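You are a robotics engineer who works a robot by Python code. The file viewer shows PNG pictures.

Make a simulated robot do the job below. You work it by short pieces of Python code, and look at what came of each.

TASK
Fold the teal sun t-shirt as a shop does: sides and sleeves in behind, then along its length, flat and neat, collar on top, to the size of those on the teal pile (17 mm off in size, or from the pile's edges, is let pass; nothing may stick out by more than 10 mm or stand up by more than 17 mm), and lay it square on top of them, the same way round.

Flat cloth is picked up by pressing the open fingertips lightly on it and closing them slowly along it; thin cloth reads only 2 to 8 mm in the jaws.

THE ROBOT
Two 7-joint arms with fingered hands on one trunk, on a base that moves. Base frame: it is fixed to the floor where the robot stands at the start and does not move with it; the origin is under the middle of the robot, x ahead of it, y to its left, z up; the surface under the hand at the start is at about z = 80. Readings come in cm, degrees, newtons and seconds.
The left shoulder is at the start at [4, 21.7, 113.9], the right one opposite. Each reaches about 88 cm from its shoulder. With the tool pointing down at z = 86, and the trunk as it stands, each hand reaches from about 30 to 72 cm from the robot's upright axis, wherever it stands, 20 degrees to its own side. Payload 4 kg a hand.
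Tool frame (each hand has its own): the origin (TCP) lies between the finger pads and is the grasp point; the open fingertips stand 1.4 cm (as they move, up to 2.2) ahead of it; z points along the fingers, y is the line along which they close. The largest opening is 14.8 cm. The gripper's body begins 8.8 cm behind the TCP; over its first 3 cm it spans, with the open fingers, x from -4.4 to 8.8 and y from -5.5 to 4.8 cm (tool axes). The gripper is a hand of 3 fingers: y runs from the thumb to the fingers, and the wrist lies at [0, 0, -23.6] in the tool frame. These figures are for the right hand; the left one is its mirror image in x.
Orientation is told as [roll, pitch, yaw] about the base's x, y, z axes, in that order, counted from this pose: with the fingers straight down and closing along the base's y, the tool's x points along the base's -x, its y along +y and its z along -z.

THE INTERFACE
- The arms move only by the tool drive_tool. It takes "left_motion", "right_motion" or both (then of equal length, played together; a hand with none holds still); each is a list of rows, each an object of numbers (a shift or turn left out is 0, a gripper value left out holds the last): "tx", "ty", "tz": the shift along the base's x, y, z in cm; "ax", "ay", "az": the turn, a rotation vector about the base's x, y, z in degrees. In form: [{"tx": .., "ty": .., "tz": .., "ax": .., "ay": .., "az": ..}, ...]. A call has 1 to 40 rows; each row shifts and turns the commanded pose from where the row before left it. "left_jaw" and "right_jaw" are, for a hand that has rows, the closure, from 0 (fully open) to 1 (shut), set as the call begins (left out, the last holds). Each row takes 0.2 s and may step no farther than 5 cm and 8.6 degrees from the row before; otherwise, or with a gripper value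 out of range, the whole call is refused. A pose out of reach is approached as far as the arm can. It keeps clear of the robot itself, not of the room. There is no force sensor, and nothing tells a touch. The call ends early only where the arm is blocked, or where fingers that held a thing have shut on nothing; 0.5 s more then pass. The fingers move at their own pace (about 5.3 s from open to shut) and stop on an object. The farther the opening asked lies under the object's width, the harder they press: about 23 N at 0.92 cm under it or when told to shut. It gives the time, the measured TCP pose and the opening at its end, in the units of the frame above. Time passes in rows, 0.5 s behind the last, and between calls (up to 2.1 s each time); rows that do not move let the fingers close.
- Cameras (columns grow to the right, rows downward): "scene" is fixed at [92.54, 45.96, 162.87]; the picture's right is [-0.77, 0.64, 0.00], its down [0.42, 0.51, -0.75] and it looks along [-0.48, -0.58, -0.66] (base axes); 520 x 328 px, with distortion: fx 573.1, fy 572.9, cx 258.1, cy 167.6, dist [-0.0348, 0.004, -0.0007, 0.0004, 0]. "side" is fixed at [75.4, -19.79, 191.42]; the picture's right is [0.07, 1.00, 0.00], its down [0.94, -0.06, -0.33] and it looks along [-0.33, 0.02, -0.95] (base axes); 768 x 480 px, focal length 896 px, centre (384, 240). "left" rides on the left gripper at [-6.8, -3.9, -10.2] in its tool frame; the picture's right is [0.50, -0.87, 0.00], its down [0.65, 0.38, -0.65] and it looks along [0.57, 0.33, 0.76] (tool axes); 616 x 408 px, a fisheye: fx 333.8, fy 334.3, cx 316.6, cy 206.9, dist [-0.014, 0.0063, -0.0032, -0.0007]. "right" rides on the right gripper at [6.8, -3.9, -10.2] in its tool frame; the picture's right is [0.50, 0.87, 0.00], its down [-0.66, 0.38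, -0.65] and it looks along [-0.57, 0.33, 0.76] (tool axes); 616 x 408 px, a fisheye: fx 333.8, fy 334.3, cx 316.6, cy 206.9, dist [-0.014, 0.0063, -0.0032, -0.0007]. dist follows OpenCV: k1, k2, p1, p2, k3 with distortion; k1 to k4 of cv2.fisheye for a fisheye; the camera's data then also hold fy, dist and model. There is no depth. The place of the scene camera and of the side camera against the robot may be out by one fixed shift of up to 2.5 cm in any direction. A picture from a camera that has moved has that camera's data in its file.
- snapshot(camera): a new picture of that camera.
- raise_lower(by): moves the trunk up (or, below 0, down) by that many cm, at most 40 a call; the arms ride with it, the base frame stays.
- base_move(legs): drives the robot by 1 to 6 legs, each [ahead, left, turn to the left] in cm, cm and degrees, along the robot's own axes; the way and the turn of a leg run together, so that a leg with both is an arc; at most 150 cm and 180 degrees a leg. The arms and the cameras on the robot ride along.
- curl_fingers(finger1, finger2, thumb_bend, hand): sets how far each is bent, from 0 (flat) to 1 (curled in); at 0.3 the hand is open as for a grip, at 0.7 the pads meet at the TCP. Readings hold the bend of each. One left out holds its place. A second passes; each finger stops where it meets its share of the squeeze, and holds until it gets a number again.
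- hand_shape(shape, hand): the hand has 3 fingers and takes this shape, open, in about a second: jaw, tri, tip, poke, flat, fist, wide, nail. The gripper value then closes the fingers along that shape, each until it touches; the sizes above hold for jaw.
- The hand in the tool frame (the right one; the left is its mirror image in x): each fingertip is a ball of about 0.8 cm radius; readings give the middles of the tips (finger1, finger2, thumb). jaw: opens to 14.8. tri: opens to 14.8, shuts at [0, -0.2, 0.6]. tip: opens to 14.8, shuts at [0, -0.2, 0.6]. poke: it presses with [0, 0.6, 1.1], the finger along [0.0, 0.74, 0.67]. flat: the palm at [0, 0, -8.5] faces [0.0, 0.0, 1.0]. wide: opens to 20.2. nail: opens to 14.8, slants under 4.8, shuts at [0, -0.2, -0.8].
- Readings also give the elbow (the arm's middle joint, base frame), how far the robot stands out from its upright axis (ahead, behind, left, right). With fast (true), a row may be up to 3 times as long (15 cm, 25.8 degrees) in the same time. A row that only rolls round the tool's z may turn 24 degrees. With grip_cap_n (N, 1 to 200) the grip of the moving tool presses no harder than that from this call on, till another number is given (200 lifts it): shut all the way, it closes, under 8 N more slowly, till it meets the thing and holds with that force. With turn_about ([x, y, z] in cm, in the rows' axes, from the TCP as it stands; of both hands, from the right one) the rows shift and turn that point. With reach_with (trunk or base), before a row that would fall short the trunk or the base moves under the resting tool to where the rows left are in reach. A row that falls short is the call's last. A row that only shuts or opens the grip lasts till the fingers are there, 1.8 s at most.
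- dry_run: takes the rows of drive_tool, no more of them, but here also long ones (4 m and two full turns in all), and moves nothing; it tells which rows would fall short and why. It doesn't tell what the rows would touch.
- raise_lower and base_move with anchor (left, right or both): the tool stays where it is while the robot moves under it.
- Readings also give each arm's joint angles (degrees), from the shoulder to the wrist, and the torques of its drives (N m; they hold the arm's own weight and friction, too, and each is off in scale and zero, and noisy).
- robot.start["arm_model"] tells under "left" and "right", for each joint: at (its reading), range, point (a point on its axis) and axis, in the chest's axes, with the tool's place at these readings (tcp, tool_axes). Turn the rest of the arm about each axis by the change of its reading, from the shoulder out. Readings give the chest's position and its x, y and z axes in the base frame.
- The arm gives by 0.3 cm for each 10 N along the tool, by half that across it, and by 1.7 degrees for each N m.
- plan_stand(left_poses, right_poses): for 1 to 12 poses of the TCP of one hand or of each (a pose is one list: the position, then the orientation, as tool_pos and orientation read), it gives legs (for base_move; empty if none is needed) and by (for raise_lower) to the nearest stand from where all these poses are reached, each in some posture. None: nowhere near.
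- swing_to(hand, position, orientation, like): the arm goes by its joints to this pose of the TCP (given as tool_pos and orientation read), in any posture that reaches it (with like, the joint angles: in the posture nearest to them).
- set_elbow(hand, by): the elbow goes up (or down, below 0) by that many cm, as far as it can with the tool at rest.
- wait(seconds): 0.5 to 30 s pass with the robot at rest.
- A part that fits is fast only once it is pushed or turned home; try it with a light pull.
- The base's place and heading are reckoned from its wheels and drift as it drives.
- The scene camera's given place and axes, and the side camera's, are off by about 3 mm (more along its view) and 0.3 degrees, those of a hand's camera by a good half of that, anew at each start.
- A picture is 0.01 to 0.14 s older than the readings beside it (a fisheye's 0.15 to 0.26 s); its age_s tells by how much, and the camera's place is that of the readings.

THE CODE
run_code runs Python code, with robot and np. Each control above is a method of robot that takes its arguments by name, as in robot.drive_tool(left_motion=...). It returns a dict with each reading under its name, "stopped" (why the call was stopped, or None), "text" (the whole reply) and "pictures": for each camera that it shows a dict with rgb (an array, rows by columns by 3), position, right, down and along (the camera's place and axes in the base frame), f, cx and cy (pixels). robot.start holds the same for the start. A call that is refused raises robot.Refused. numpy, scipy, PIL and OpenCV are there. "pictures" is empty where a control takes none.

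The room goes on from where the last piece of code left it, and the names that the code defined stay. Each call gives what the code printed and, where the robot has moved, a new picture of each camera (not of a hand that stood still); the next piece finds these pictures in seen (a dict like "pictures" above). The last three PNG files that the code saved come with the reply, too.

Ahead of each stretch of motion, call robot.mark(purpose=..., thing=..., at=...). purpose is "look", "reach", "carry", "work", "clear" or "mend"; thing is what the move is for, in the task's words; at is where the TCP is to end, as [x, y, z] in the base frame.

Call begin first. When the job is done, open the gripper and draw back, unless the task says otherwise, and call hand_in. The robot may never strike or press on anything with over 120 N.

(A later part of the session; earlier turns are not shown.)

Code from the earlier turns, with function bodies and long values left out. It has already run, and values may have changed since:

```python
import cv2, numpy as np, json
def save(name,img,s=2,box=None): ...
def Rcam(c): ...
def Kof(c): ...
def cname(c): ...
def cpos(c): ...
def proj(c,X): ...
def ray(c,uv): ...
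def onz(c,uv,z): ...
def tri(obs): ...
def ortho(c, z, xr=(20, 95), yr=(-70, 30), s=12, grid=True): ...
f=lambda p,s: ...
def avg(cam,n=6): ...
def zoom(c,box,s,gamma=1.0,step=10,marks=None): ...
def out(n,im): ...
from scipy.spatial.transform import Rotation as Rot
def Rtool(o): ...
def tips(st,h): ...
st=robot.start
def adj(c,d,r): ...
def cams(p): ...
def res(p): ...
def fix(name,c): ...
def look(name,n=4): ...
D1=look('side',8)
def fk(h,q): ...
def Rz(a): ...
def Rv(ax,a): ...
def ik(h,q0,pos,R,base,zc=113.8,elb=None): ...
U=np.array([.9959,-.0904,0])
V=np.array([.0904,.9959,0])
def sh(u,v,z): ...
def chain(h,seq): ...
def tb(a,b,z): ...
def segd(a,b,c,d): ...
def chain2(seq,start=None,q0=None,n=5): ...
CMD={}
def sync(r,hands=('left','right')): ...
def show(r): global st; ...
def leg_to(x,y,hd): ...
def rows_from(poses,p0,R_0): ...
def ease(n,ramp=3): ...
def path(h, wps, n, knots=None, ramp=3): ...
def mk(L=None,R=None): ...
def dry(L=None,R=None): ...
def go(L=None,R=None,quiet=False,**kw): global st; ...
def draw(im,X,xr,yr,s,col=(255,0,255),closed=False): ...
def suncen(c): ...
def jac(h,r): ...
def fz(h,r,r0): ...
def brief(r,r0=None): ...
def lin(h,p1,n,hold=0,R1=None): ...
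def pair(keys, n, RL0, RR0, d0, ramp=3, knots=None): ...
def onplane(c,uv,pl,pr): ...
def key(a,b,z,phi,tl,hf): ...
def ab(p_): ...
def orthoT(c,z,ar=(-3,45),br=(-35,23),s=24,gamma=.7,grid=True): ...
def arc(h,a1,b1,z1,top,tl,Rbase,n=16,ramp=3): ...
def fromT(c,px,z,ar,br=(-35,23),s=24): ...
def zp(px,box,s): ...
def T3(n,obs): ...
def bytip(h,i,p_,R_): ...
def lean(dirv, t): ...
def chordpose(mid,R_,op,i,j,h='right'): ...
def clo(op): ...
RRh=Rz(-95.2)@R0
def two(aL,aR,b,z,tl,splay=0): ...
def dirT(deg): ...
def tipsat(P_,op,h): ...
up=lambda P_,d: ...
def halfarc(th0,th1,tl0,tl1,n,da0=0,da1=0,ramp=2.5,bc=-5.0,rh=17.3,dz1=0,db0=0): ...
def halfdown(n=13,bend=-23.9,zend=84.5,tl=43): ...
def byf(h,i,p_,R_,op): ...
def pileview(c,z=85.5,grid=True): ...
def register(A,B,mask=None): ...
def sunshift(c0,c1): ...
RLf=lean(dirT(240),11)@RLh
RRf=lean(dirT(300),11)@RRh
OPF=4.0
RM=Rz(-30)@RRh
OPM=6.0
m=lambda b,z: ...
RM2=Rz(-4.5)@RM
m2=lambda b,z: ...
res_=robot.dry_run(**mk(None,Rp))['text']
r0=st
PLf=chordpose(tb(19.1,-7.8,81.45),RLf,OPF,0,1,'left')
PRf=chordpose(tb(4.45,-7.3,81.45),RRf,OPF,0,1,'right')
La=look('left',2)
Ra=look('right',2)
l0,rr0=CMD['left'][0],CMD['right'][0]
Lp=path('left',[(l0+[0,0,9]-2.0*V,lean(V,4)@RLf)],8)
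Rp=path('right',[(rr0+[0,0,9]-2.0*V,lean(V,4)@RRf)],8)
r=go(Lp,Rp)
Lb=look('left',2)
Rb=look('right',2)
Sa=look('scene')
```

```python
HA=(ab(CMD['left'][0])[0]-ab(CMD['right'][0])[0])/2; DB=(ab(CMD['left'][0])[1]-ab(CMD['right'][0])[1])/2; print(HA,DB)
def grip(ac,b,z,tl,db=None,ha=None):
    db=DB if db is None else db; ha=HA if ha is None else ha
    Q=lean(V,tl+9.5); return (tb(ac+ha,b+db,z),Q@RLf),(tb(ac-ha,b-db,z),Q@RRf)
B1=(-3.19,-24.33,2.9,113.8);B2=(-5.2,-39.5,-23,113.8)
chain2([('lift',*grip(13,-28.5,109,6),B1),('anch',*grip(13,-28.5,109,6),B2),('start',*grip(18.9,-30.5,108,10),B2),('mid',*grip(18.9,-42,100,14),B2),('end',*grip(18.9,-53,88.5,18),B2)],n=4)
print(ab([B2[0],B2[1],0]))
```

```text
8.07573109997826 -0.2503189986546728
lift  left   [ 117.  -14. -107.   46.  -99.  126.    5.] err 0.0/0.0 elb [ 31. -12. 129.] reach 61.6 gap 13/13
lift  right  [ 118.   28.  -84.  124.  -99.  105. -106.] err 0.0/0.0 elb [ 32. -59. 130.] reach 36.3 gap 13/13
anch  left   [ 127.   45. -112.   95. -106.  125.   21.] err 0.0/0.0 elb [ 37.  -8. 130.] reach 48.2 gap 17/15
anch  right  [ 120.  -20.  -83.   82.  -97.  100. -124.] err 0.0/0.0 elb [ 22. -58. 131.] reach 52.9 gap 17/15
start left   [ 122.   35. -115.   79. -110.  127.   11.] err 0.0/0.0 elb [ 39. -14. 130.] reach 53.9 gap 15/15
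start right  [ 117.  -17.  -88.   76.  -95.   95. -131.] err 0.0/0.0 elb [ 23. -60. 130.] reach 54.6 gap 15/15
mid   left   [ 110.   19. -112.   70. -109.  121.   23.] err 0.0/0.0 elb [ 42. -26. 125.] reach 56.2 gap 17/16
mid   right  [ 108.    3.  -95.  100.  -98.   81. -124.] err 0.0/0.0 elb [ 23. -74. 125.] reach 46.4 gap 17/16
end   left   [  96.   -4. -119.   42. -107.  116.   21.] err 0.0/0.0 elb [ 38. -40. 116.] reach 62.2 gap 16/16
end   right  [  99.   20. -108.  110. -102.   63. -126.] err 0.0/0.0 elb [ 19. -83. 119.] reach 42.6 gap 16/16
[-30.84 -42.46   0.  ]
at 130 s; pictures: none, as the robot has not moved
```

```python
G=[grip(12.0,-15.5,100.5,-2),grip(12.4,-21,107.5,2),grip(13,-28,110,6)]
Lp=path('left',[g[0] for g in G],18,knots=[0,.4,.73,1],ramp=3.5); Rp=path('right',[g[1] for g in G],18,knots=[0,.4,.73,1],ramp=3.5)
res_=robot.dry_run(**mk(Lp,Rp))['text']; print(res_[:300])
if res_.startswith('every row'):
    robot.mark(purpose='carry',thing='folded teal sun t-shirt, onto the teal pile',at=[float(x) for x in Rp[-1][0]])
    r=go(Lp,Rp)
    Sa=look('scene'); Da=look('side'); La=look('left'); Ra=look('right')
    out('b.png',zoom(Sa,(150,30,330,210),7,.65,20))
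    out('a.png',np.vstack([zoom(La,(60,30,560,300),2.4,.55,50),zoom(Ra,(60,30,560,300),2.4,.55,50)]))
```

```text
every row is in reach
left fingertips at the last pose, as now bent (base frame): [[47.1, -28.8, 109.5], [47.0, -30.9, 109.5], [48.0, -29.9, 109.4]]
right fingertips at the last pose, as now bent (base frame): [[32.7, -27.3, 109.5], [32.3, -29.1, 109.6], [31.5, -28.0, 109.4]]
t 134.6 stopped None base [-3.19, -24.33, 2.9] chest z 113.8
  left [47.81, -29.92, 109.96] [5.3, -5.9, 85.5] cmd [ 47.79 -30.04 110.  ] open 0.03 bend [0.67, 0.68, 0.7]
    q [115.5, -11.0, -97.1, 49.4, -111.7, 132.9, 4.5] tq [10.56, 3.2, 7.61, -3.61, 0.23, 0.14, -0.18] elb [32.2, -10.7, 128.7]
    tips [[-1.01, 0.68, 0.71], [1.1, 0.6, 0.48], [-0.01, -0.35, 0.61]] z [109.42 109.43 109.32]
  right [31.76, -28.08, 110.02] [5.4, 5.9, -95.6] cmd [ 31.75 -28.08 110.  ] open 0.0 bend [0.69, 0.69, 0.7]
    q [113.3, 25.3, -74.9, 123.3, -104.6, 116.2, -107.6] tq [12.87, 0.39, 5.48, -2.06, 0.06, -0.16, -0.23] elb [33.8, -57.1, 128.2]
    tips [[0.74, 0.66, 0.74], [-0.97, 0.63, 0.29], [0.03, -0.34, 0.62]] z [109.43 109.69 109.38]
at 135 s; pictures: scene, right, left, side, b.png, a.png
```

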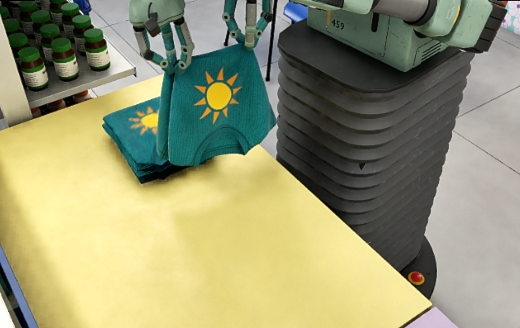

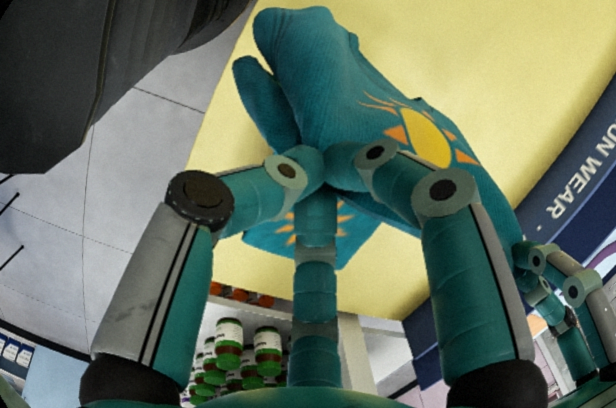

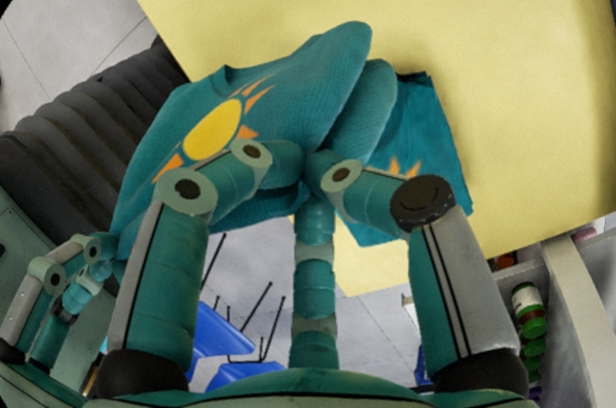

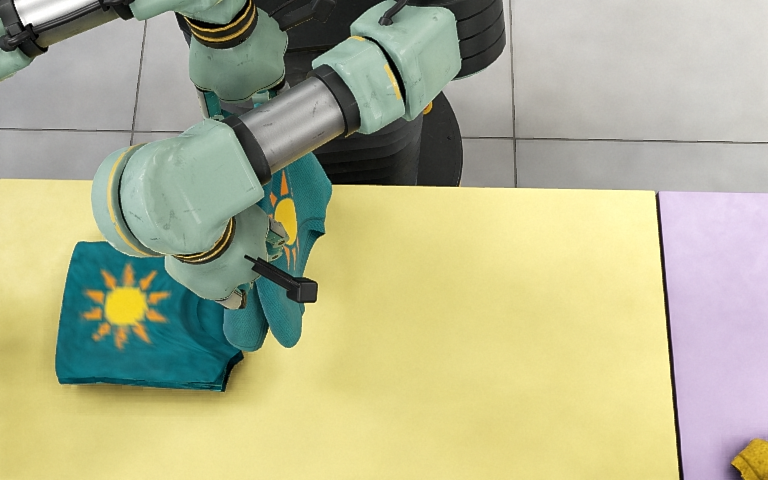

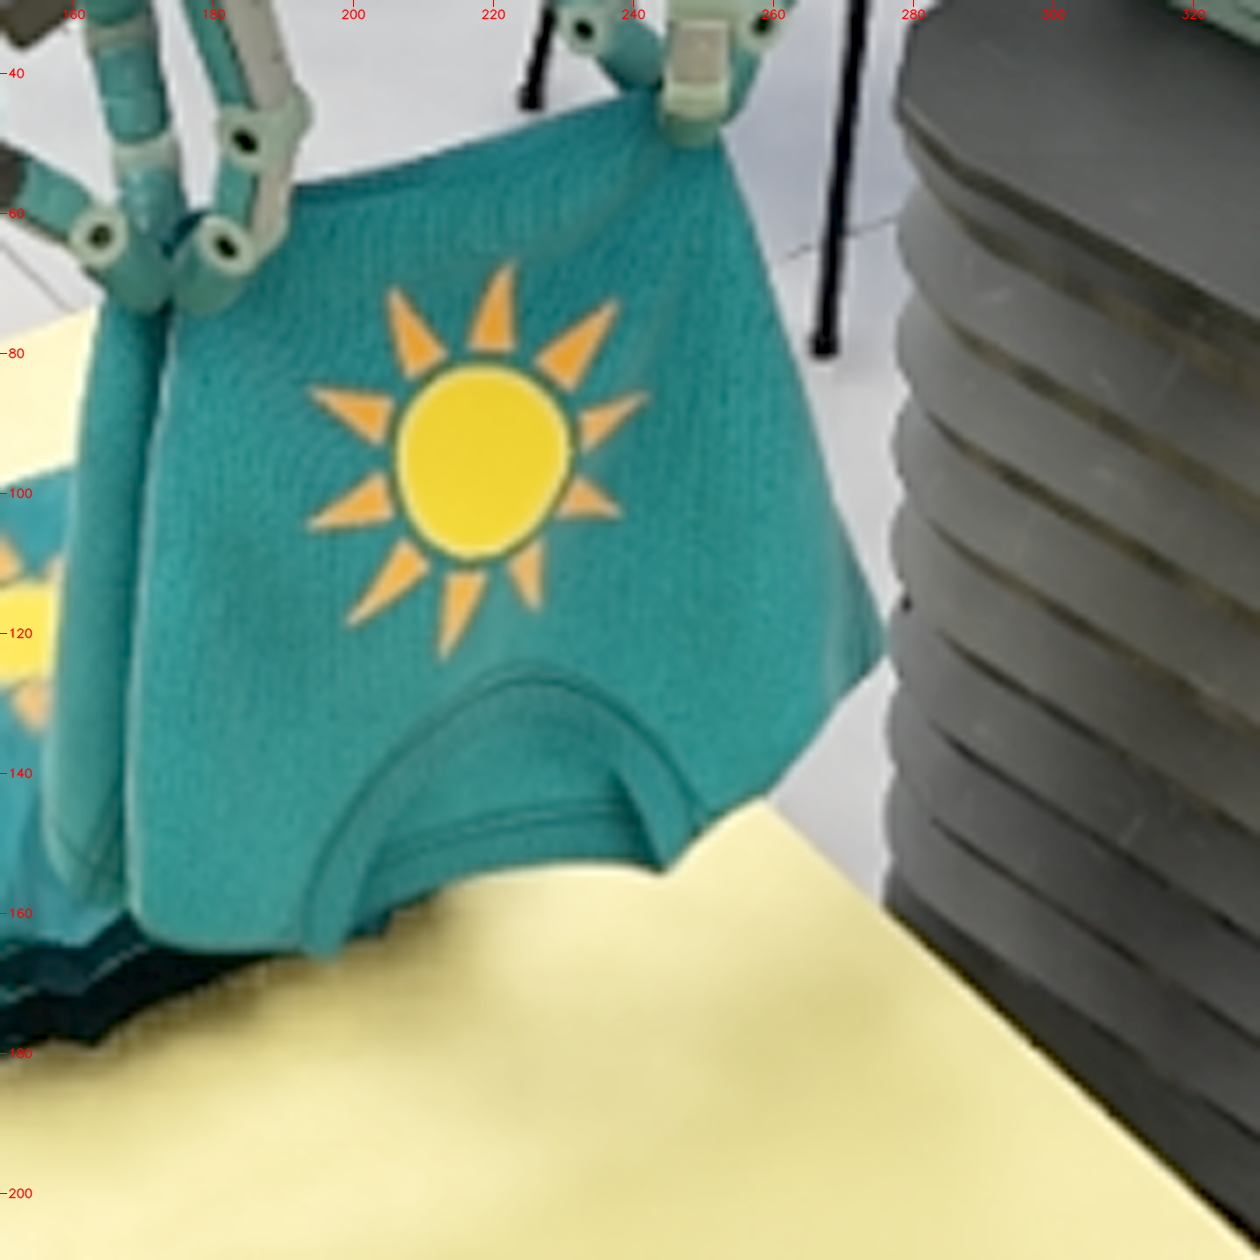

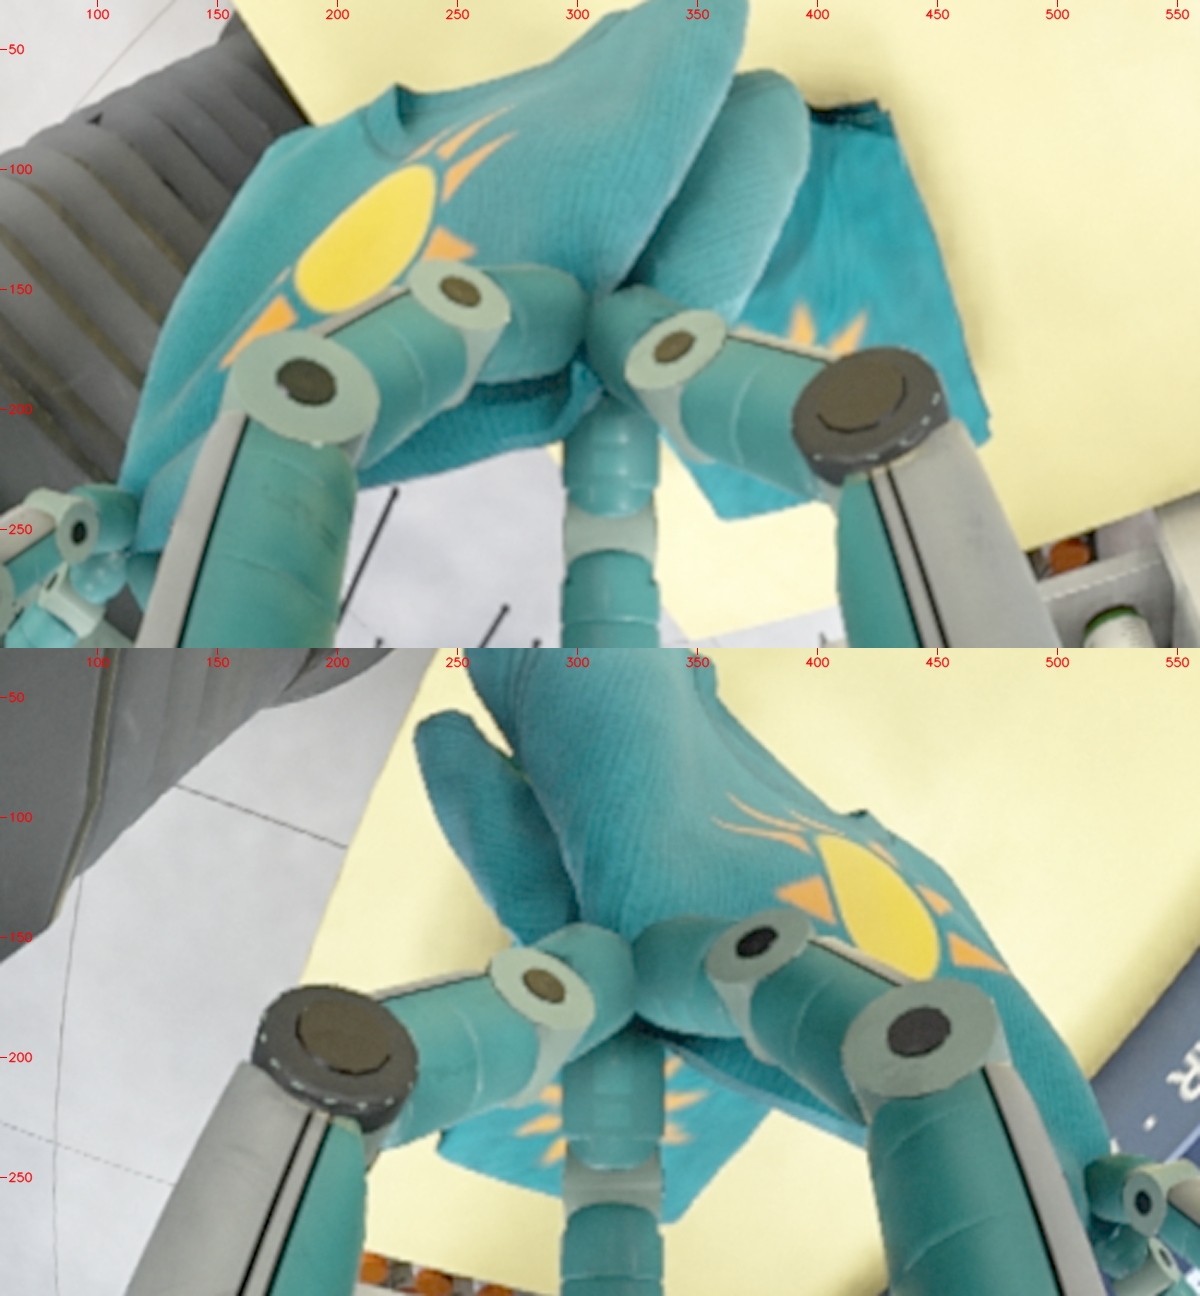

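```python
import inspect
Sa2=look('scene'); Da2=look('side'); La2=look('left'); Ra2=look('right')
out('a.png',zoom(Sa2,(0,0,520,328),2.4,.7,20))
out('b.png',zoom(Da2,(0,0,768,480),1.7,.7,20))
out('c.png',np.vstack([zoom(La2,(0,0,616,408),1.6,.7,20),zoom(Ra2,(0,0,616,408),1.6,.7,20)]))
print(U,V,tb(0,0,0))
```

```text
[ 1.   -0.09  0.  ] [0.09 1.   0.  ] [29.35  0.    0.  ]
at 135 s; pictures: a.png, b.png, c.png
```

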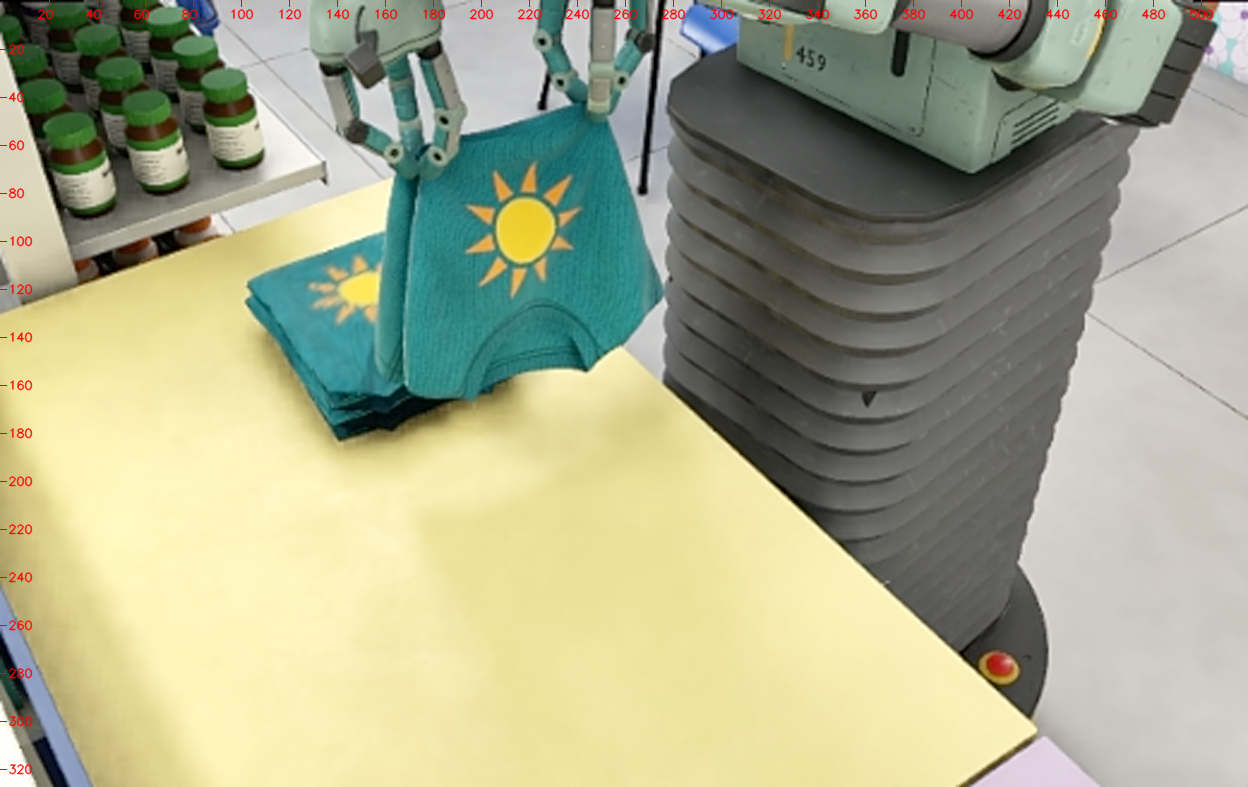

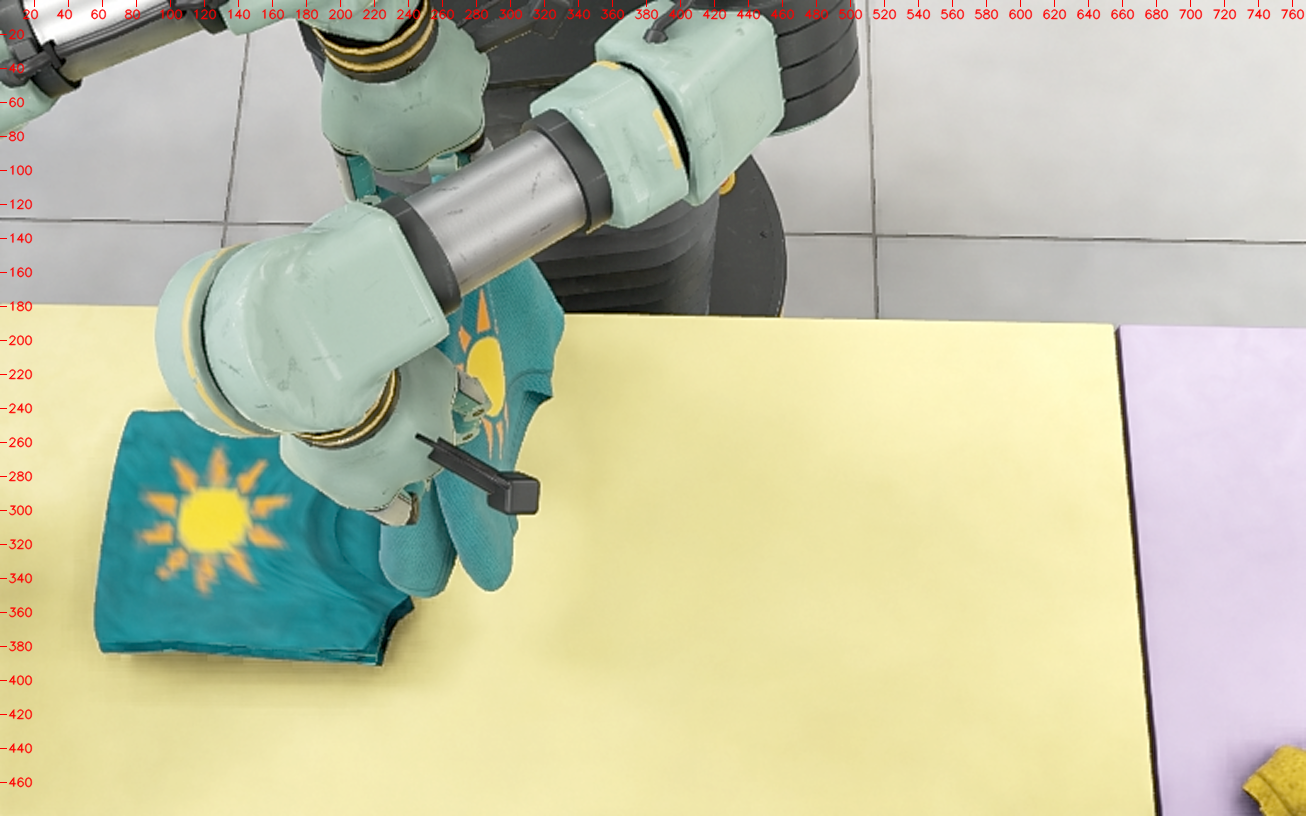

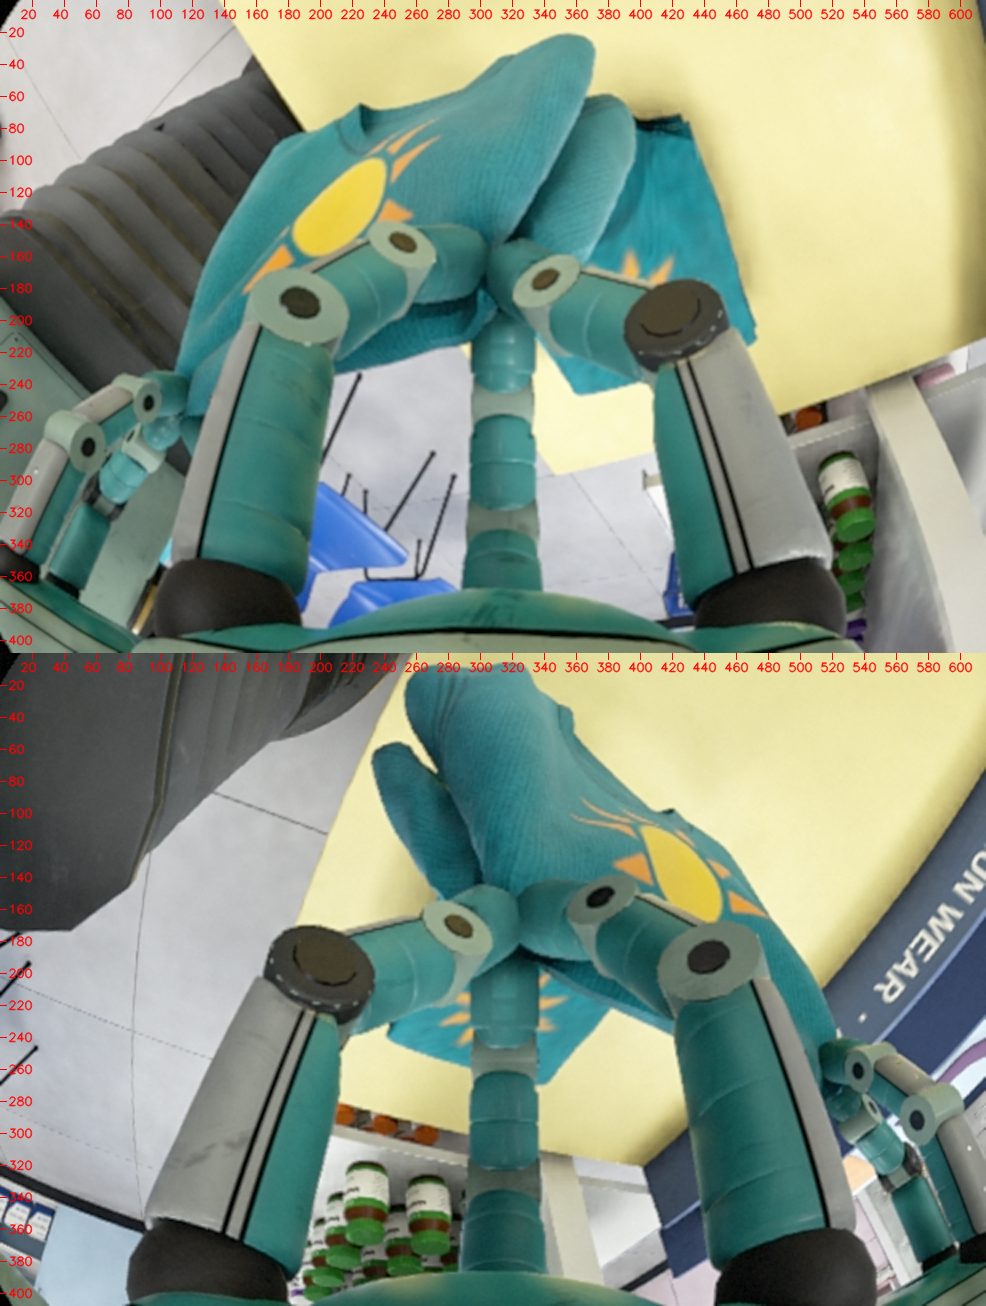

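```python
out('a.png',zoom(Sa2,(140,30,290,190),7,.6,10))
out('b.png',zoom(Da2,(200,130,360,370),5,.6,10))
out('c.png',np.vstack([zoom(La2,(90,0,420,230),3,.6,20),zoom(Ra2,(210,0,540,230),3,.6,20)]))
```

```text
at 135 s; pictures: a.png, b.png, c.png
```

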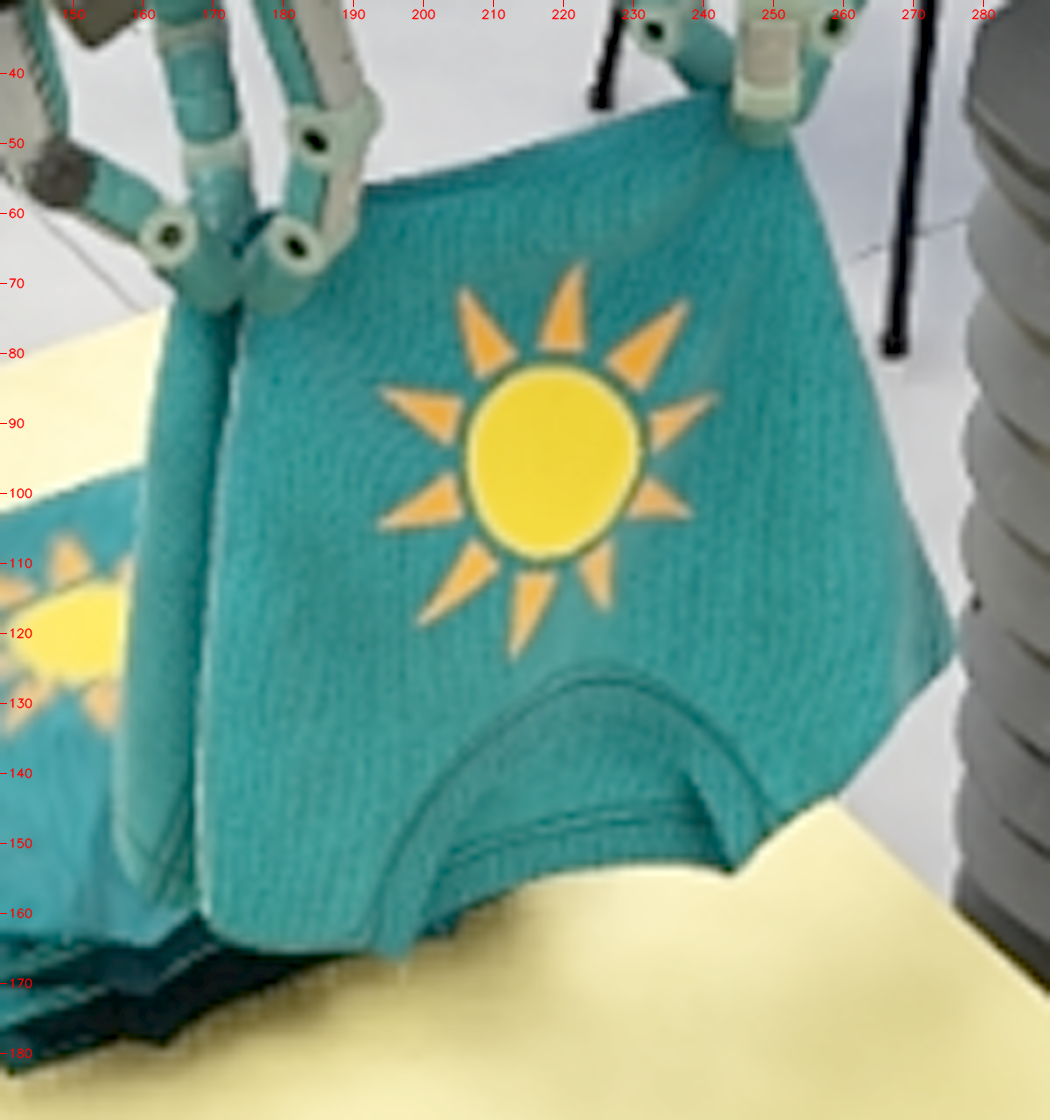

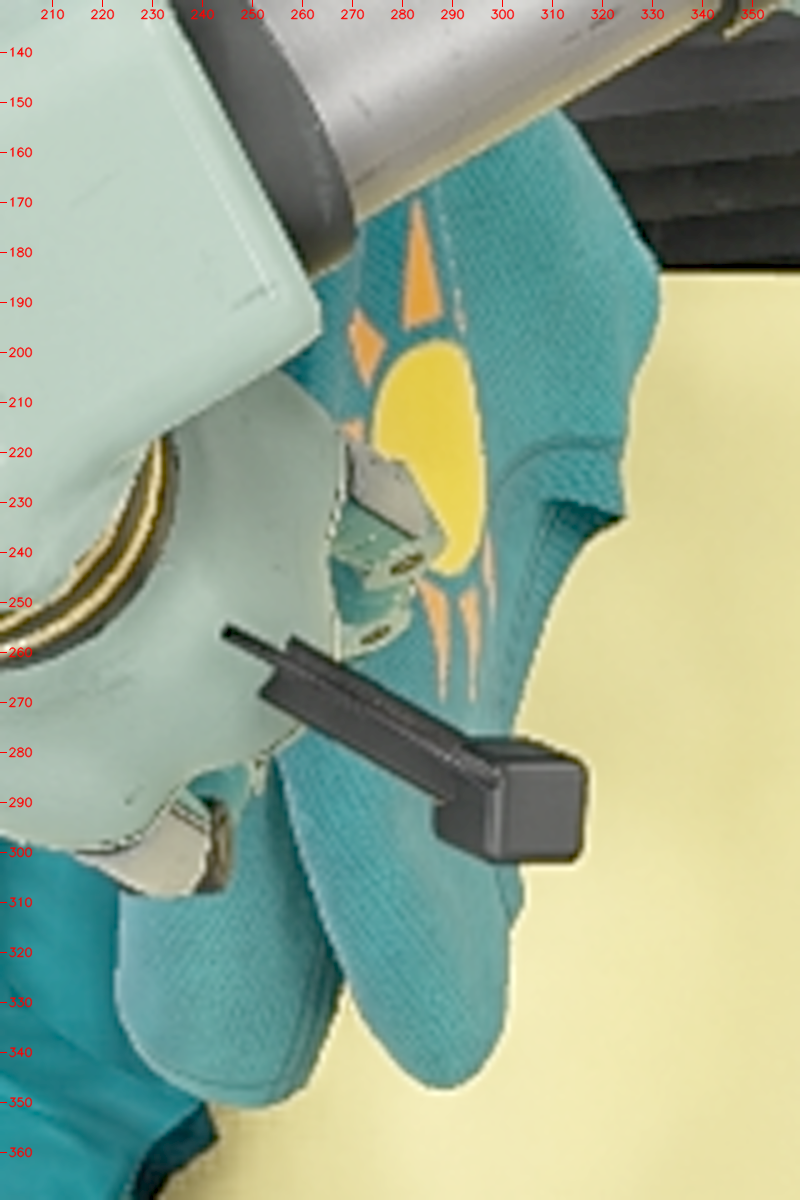

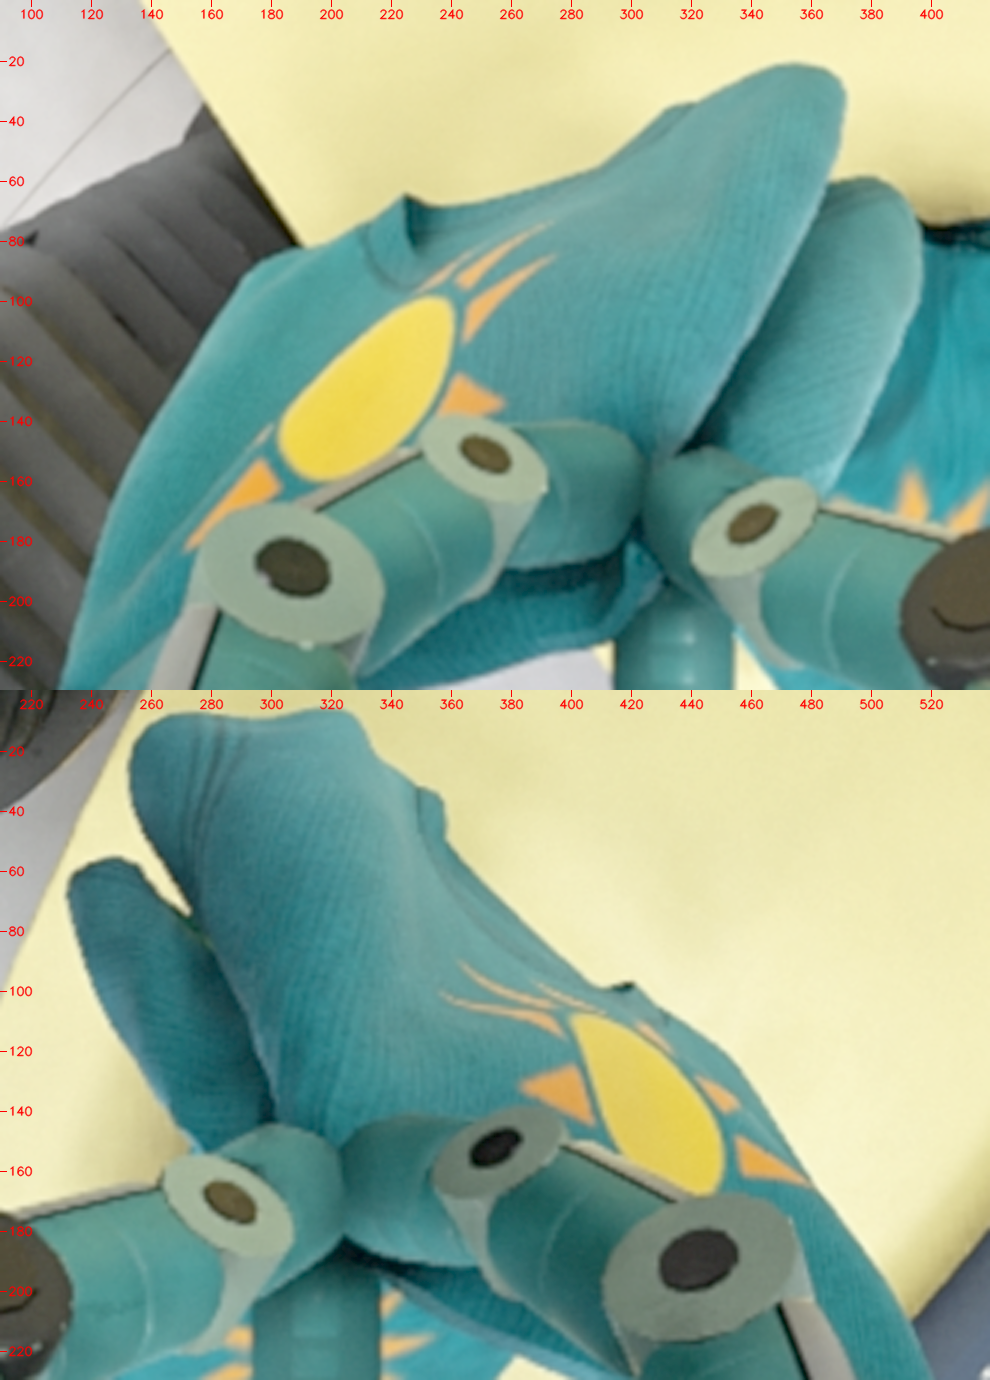

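```python
bs=(140,30);bd=(200,130)
def Lp(x,y): return (90+x/3-.5,y/3-.5)
def Rp(x,y): return (210+x/3-.5,(y-690)/3-.5)
T3('near neck tip',[(Sa2,zp((735,873),bs,7)),(Da2,zp((625,517),bd,5)),(La2,Lp(407,194)),(Ra2,Rp(430,790))])
T3('far neck tip',[(Sa2,zp((400,960),bs,7)),(Da2,zp((522,905),bd,5)),(La2,Lp(678,104)),(Ra2,Rp(632,982))])
T3('near shoulder',[(Sa2,zp((955,655),bs,7)),(Da2,zp((660,285),bd,5)),(La2,Lp(262,262))])
T3('near shoulder b',[(Sa2,zp((955,655),bs,7)),(Ra2,Rp(220,712))])
T3('far shoulder',[(Sa2,zp((210,925),bs,7)),(Da2,zp((445,1088),bd,5)),(La2,Lp(825,68))])
T3('far hem',[(Sa2,zp((150,900),bs,7)),(Da2,zp((250,1105),bd,5)),(La2,Lp(885,182))])
T3('sun',[(Sa2,zp((552,462),bs,7)),(Da2,zp((430,455),bd,5)),(La2,Lp(368,388)),(Ra2,Rp(650,1105))])
print(ab(np.array(st['left_tool_pos'])),ab(np.array(st['right_tool_pos'])))
for z in (88,90,92):
    print('near hem by right cam',z,ab(onz(Ra2,Rp(100,860),z)),'shoulder',ab(onz(Ra2,Rp(150,722),z)),ab(onz(Ra2,Rp(335,712),z)))
```

```text
near neck tip [  9.61 -22.67  87.94] [0.08, 0.05, 0.25, 0.28]
far neck tip [ 19.59 -24.65  88.28] [0.05, 0.08, 0.22, 0.21]
near shoulder [  4.7  -21.66  92.79] [2.05, 0.64, 1.43]
near shoulder b [  1.98 -22.99  92.43] [0.19, 0.19]
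far shoulder [ 24.55 -25.77  91.17] [0.11, 0.15, 0.23]
far hem [ 24.44 -30.38  88.65] [0.07, 0.36, 0.39]
sun [ 13.33 -25.67 102.15] [0.13, 0.15, 0.19, 0.23]
[ 21.09 -28.13 109.96] [  4.94 -27.75 110.02]
near hem by right cam 88 [  1.19 -29.26  88.  ] shoulder [  0.63 -24.51  88.  ] [  5.56 -21.65  88.  ]
near hem by right cam 90 [  1.14 -28.81  90.  ] shoulder [  0.61 -24.35  90.  ] [  5.23 -21.67  90.  ]
near hem by right cam 92 [  1.08 -28.36  92.  ] shoulder [  0.59 -24.19  92.  ] [  4.91 -21.69  92.  ]
at 135 s; pictures: none, as the robot has not moved
```

```python
def tilted(ac,b,z,tl,roll,frac=.5):
    L_,R_=grip(ac,b,z,tl); c=(L_[0]+R_[0])/2
    Q=Rot.from_rotvec(V*np.radians(roll)).as_matrix(); Qh=Rot.from_rotvec(V*np.radians(roll*frac)).as_matrix()
    return (c+Q@(L_[0]-c),Qh@L_[1]),(c+Q@(R_[0]-c),Qh@R_[1])
for roll,z in((14,111.5),(24,113)):
    L_,R_=tilted(14,-28,z,6,roll,.4); print(roll,ab(L_[0]),ab(R_[0]),L_[1][:,2],R_[1][:,2])
B=[-3.19,-24.33,2.9,113.8]
chain2([('t14',*tilted(14,-28,111.5,6,14,.4),B),('t24',*tilted(14,-28,113,6,24,.4),B)])
L_,R_=tilted(14,-28,113,6,24,.4)
dry(path('left',[L_],10),path('right',[R_],10))
```

```text
14 [ 21.84 -28.25 109.55] [  6.16 -27.75 113.45] [-0.18  0.12 -0.98] [ 0.01  0.1  -0.99]
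24 [ 21.38 -28.25 109.72] [  6.62 -27.75 116.28] [-0.25  0.13 -0.96] [-0.06  0.11 -0.99]
t14   left   [ 115.  -21. -113.   25. -106.  144.  -20.] err 0.0/0.0 elb [ 31. -17. 127.] reach 64.0 gap 9/9
t14   right  [ 123.   27.  -86.  113.  -91.  109. -118.] err 0.0/0.0 elb [ 31. -58. 132.] reach 41.5 gap 9/9
t24   left   [ 111.  -23.  -99.   18. -138.  164.  -38.] err 0.4/0.4 elb [ 31. -18. 125.] reach 64.4 gap 8/8
t24   right  [ 125.   26.  -88.  105.  -87.  113. -125.] err 0.0/0.0 elb [ 30. -58. 134.] reach 44.5 gap 8/8
every row is in reach
left fingertips at the last pose, as now bent (base frame): [[47.3, -28.8, 109.3], [47.2, -30.9, 109.3], [48.2, -29.9, 109.1]]
right fingertips at the last pose, as now bent (base frame): [[34.2, -27.4, 115.6], [33.9, -29.2, 115.8], [33.1, -28.1, 115.7]]
at 135 s; pictures: scene, side
```

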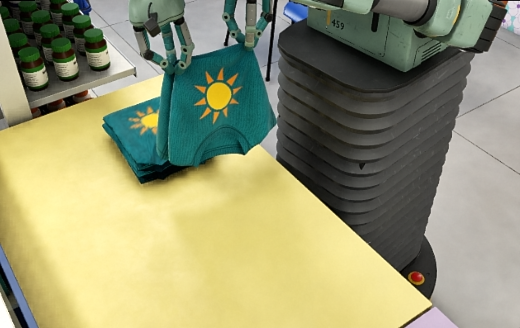

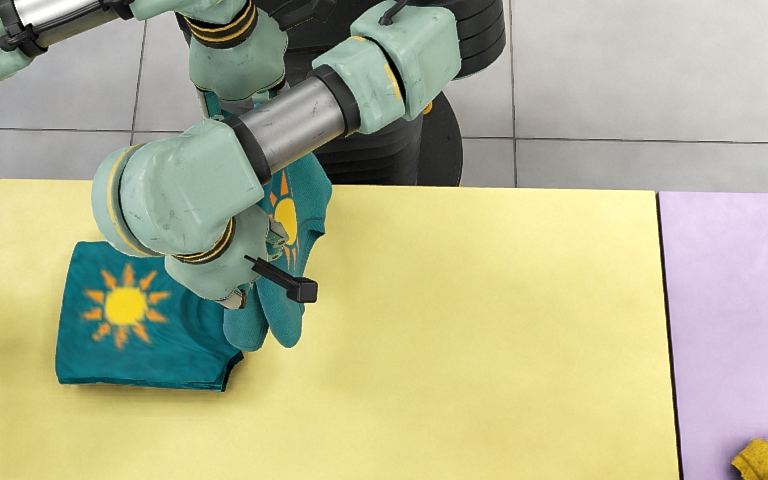

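```python
L0,R0_=CMD['left'],CMD['right']
def rolled(roll,frac=0.):
    Q=Rot.from_rotvec(V*np.radians(roll)).as_matrix(); Qh=Rot.from_rotvec(V*np.radians(roll*frac)).as_matrix()
    return (L0[0]+Q@(R0_[0]-L0[0]),Qh@R0_[1])
chain2([('t0',L0,R0_,B),('t18',L0,rolled(18),B)])
robot.mark(purpose='mend',thing='teal sun t-shirt: near side flap that swung open',at=list(map(float,rolled(18)[0])))
r=go(None,path('right',[rolled(9),rolled(18)],7)+[rolled(18)]*3)
Sb=look('scene'); Db=look('side'); Lb=look('left'); Rb=look('right')
out('a.png',zoom(Sb,(140,10,310,190),6,.6,10))
out('b.png',zoom(Db,(180,90,380,370),4,.6,10))
out('c.png',np.vstack([zoom(Lb,(60,0,420,250),2.7,.6,20),zoom(Rb,(200,0,560,250),2.7,.6,20)]))
```

```text
t0    left   [ 118.  -13. -107.   45. -100.  128.    3.] err 0.0/0.0 elb [ 31. -12. 130.] reach 61.7 gap 13/13
t0    right  [ 119.   27.  -83.  123.  -98.  106. -107.] err 0.0/0.0 elb [ 32. -58. 131.] reach 37.0 gap 13/13
t18   left   [ 118.  -13. -107.   45. -100.  128.    3.] err 0.0/0.0 elb [ 31. -12. 130.] reach 61.7 gap 12/12
t18   right  [ 124.   27.  -82.  115.  -95.  112. -115.] err 0.0/0.0 elb [ 30. -58. 133.] reach 40.4 gap 12/12
t 137.5 stopped None base [-3.19, -24.33, 2.9] chest z 113.8
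  left [47.79, -29.97, 109.95] [5.3, -5.9, 85.4] cmd [ 47.79 -30.04 110.  ] open 0.03 bend [0.67, 0.68, 0.7]
    q [115.5, -11.1, -97.1, 49.3, -111.7, 132.9, 4.4] tq [10.99, 4.03, 7.59, -3.07, 0.22, 0.13, -0.19] elb [32.2, -10.8, 128.7]
    tips [[-1.01, 0.68, 0.71], [1.1, 0.6, 0.48], [-0.01, -0.35, 0.61]] z [109.41 109.42 109.31]
  right [32.57, -28.16, 115.01] [5.4, 5.9, -95.5] cmd [ 32.53 -28.15 114.99] open 0.0 bend [0.69, 0.69, 0.7]
    q [119.4, 25.1, -74.9, 115.5, -101.3, 119.9, -115.4] tq [12.75, 0.14, 5.45, -2.29, 0.0, -0.17, -0.19] elb [32.1, -57.1, 131.4]
    tips [[0.74, 0.66, 0.74], [-0.97, 0.63, 0.29], [0.03, -0.34, 0.62]] z [114.42 114.68 114.37]
at 138 s; pictures: scene, right, side, a.png, b.png, c.png
```

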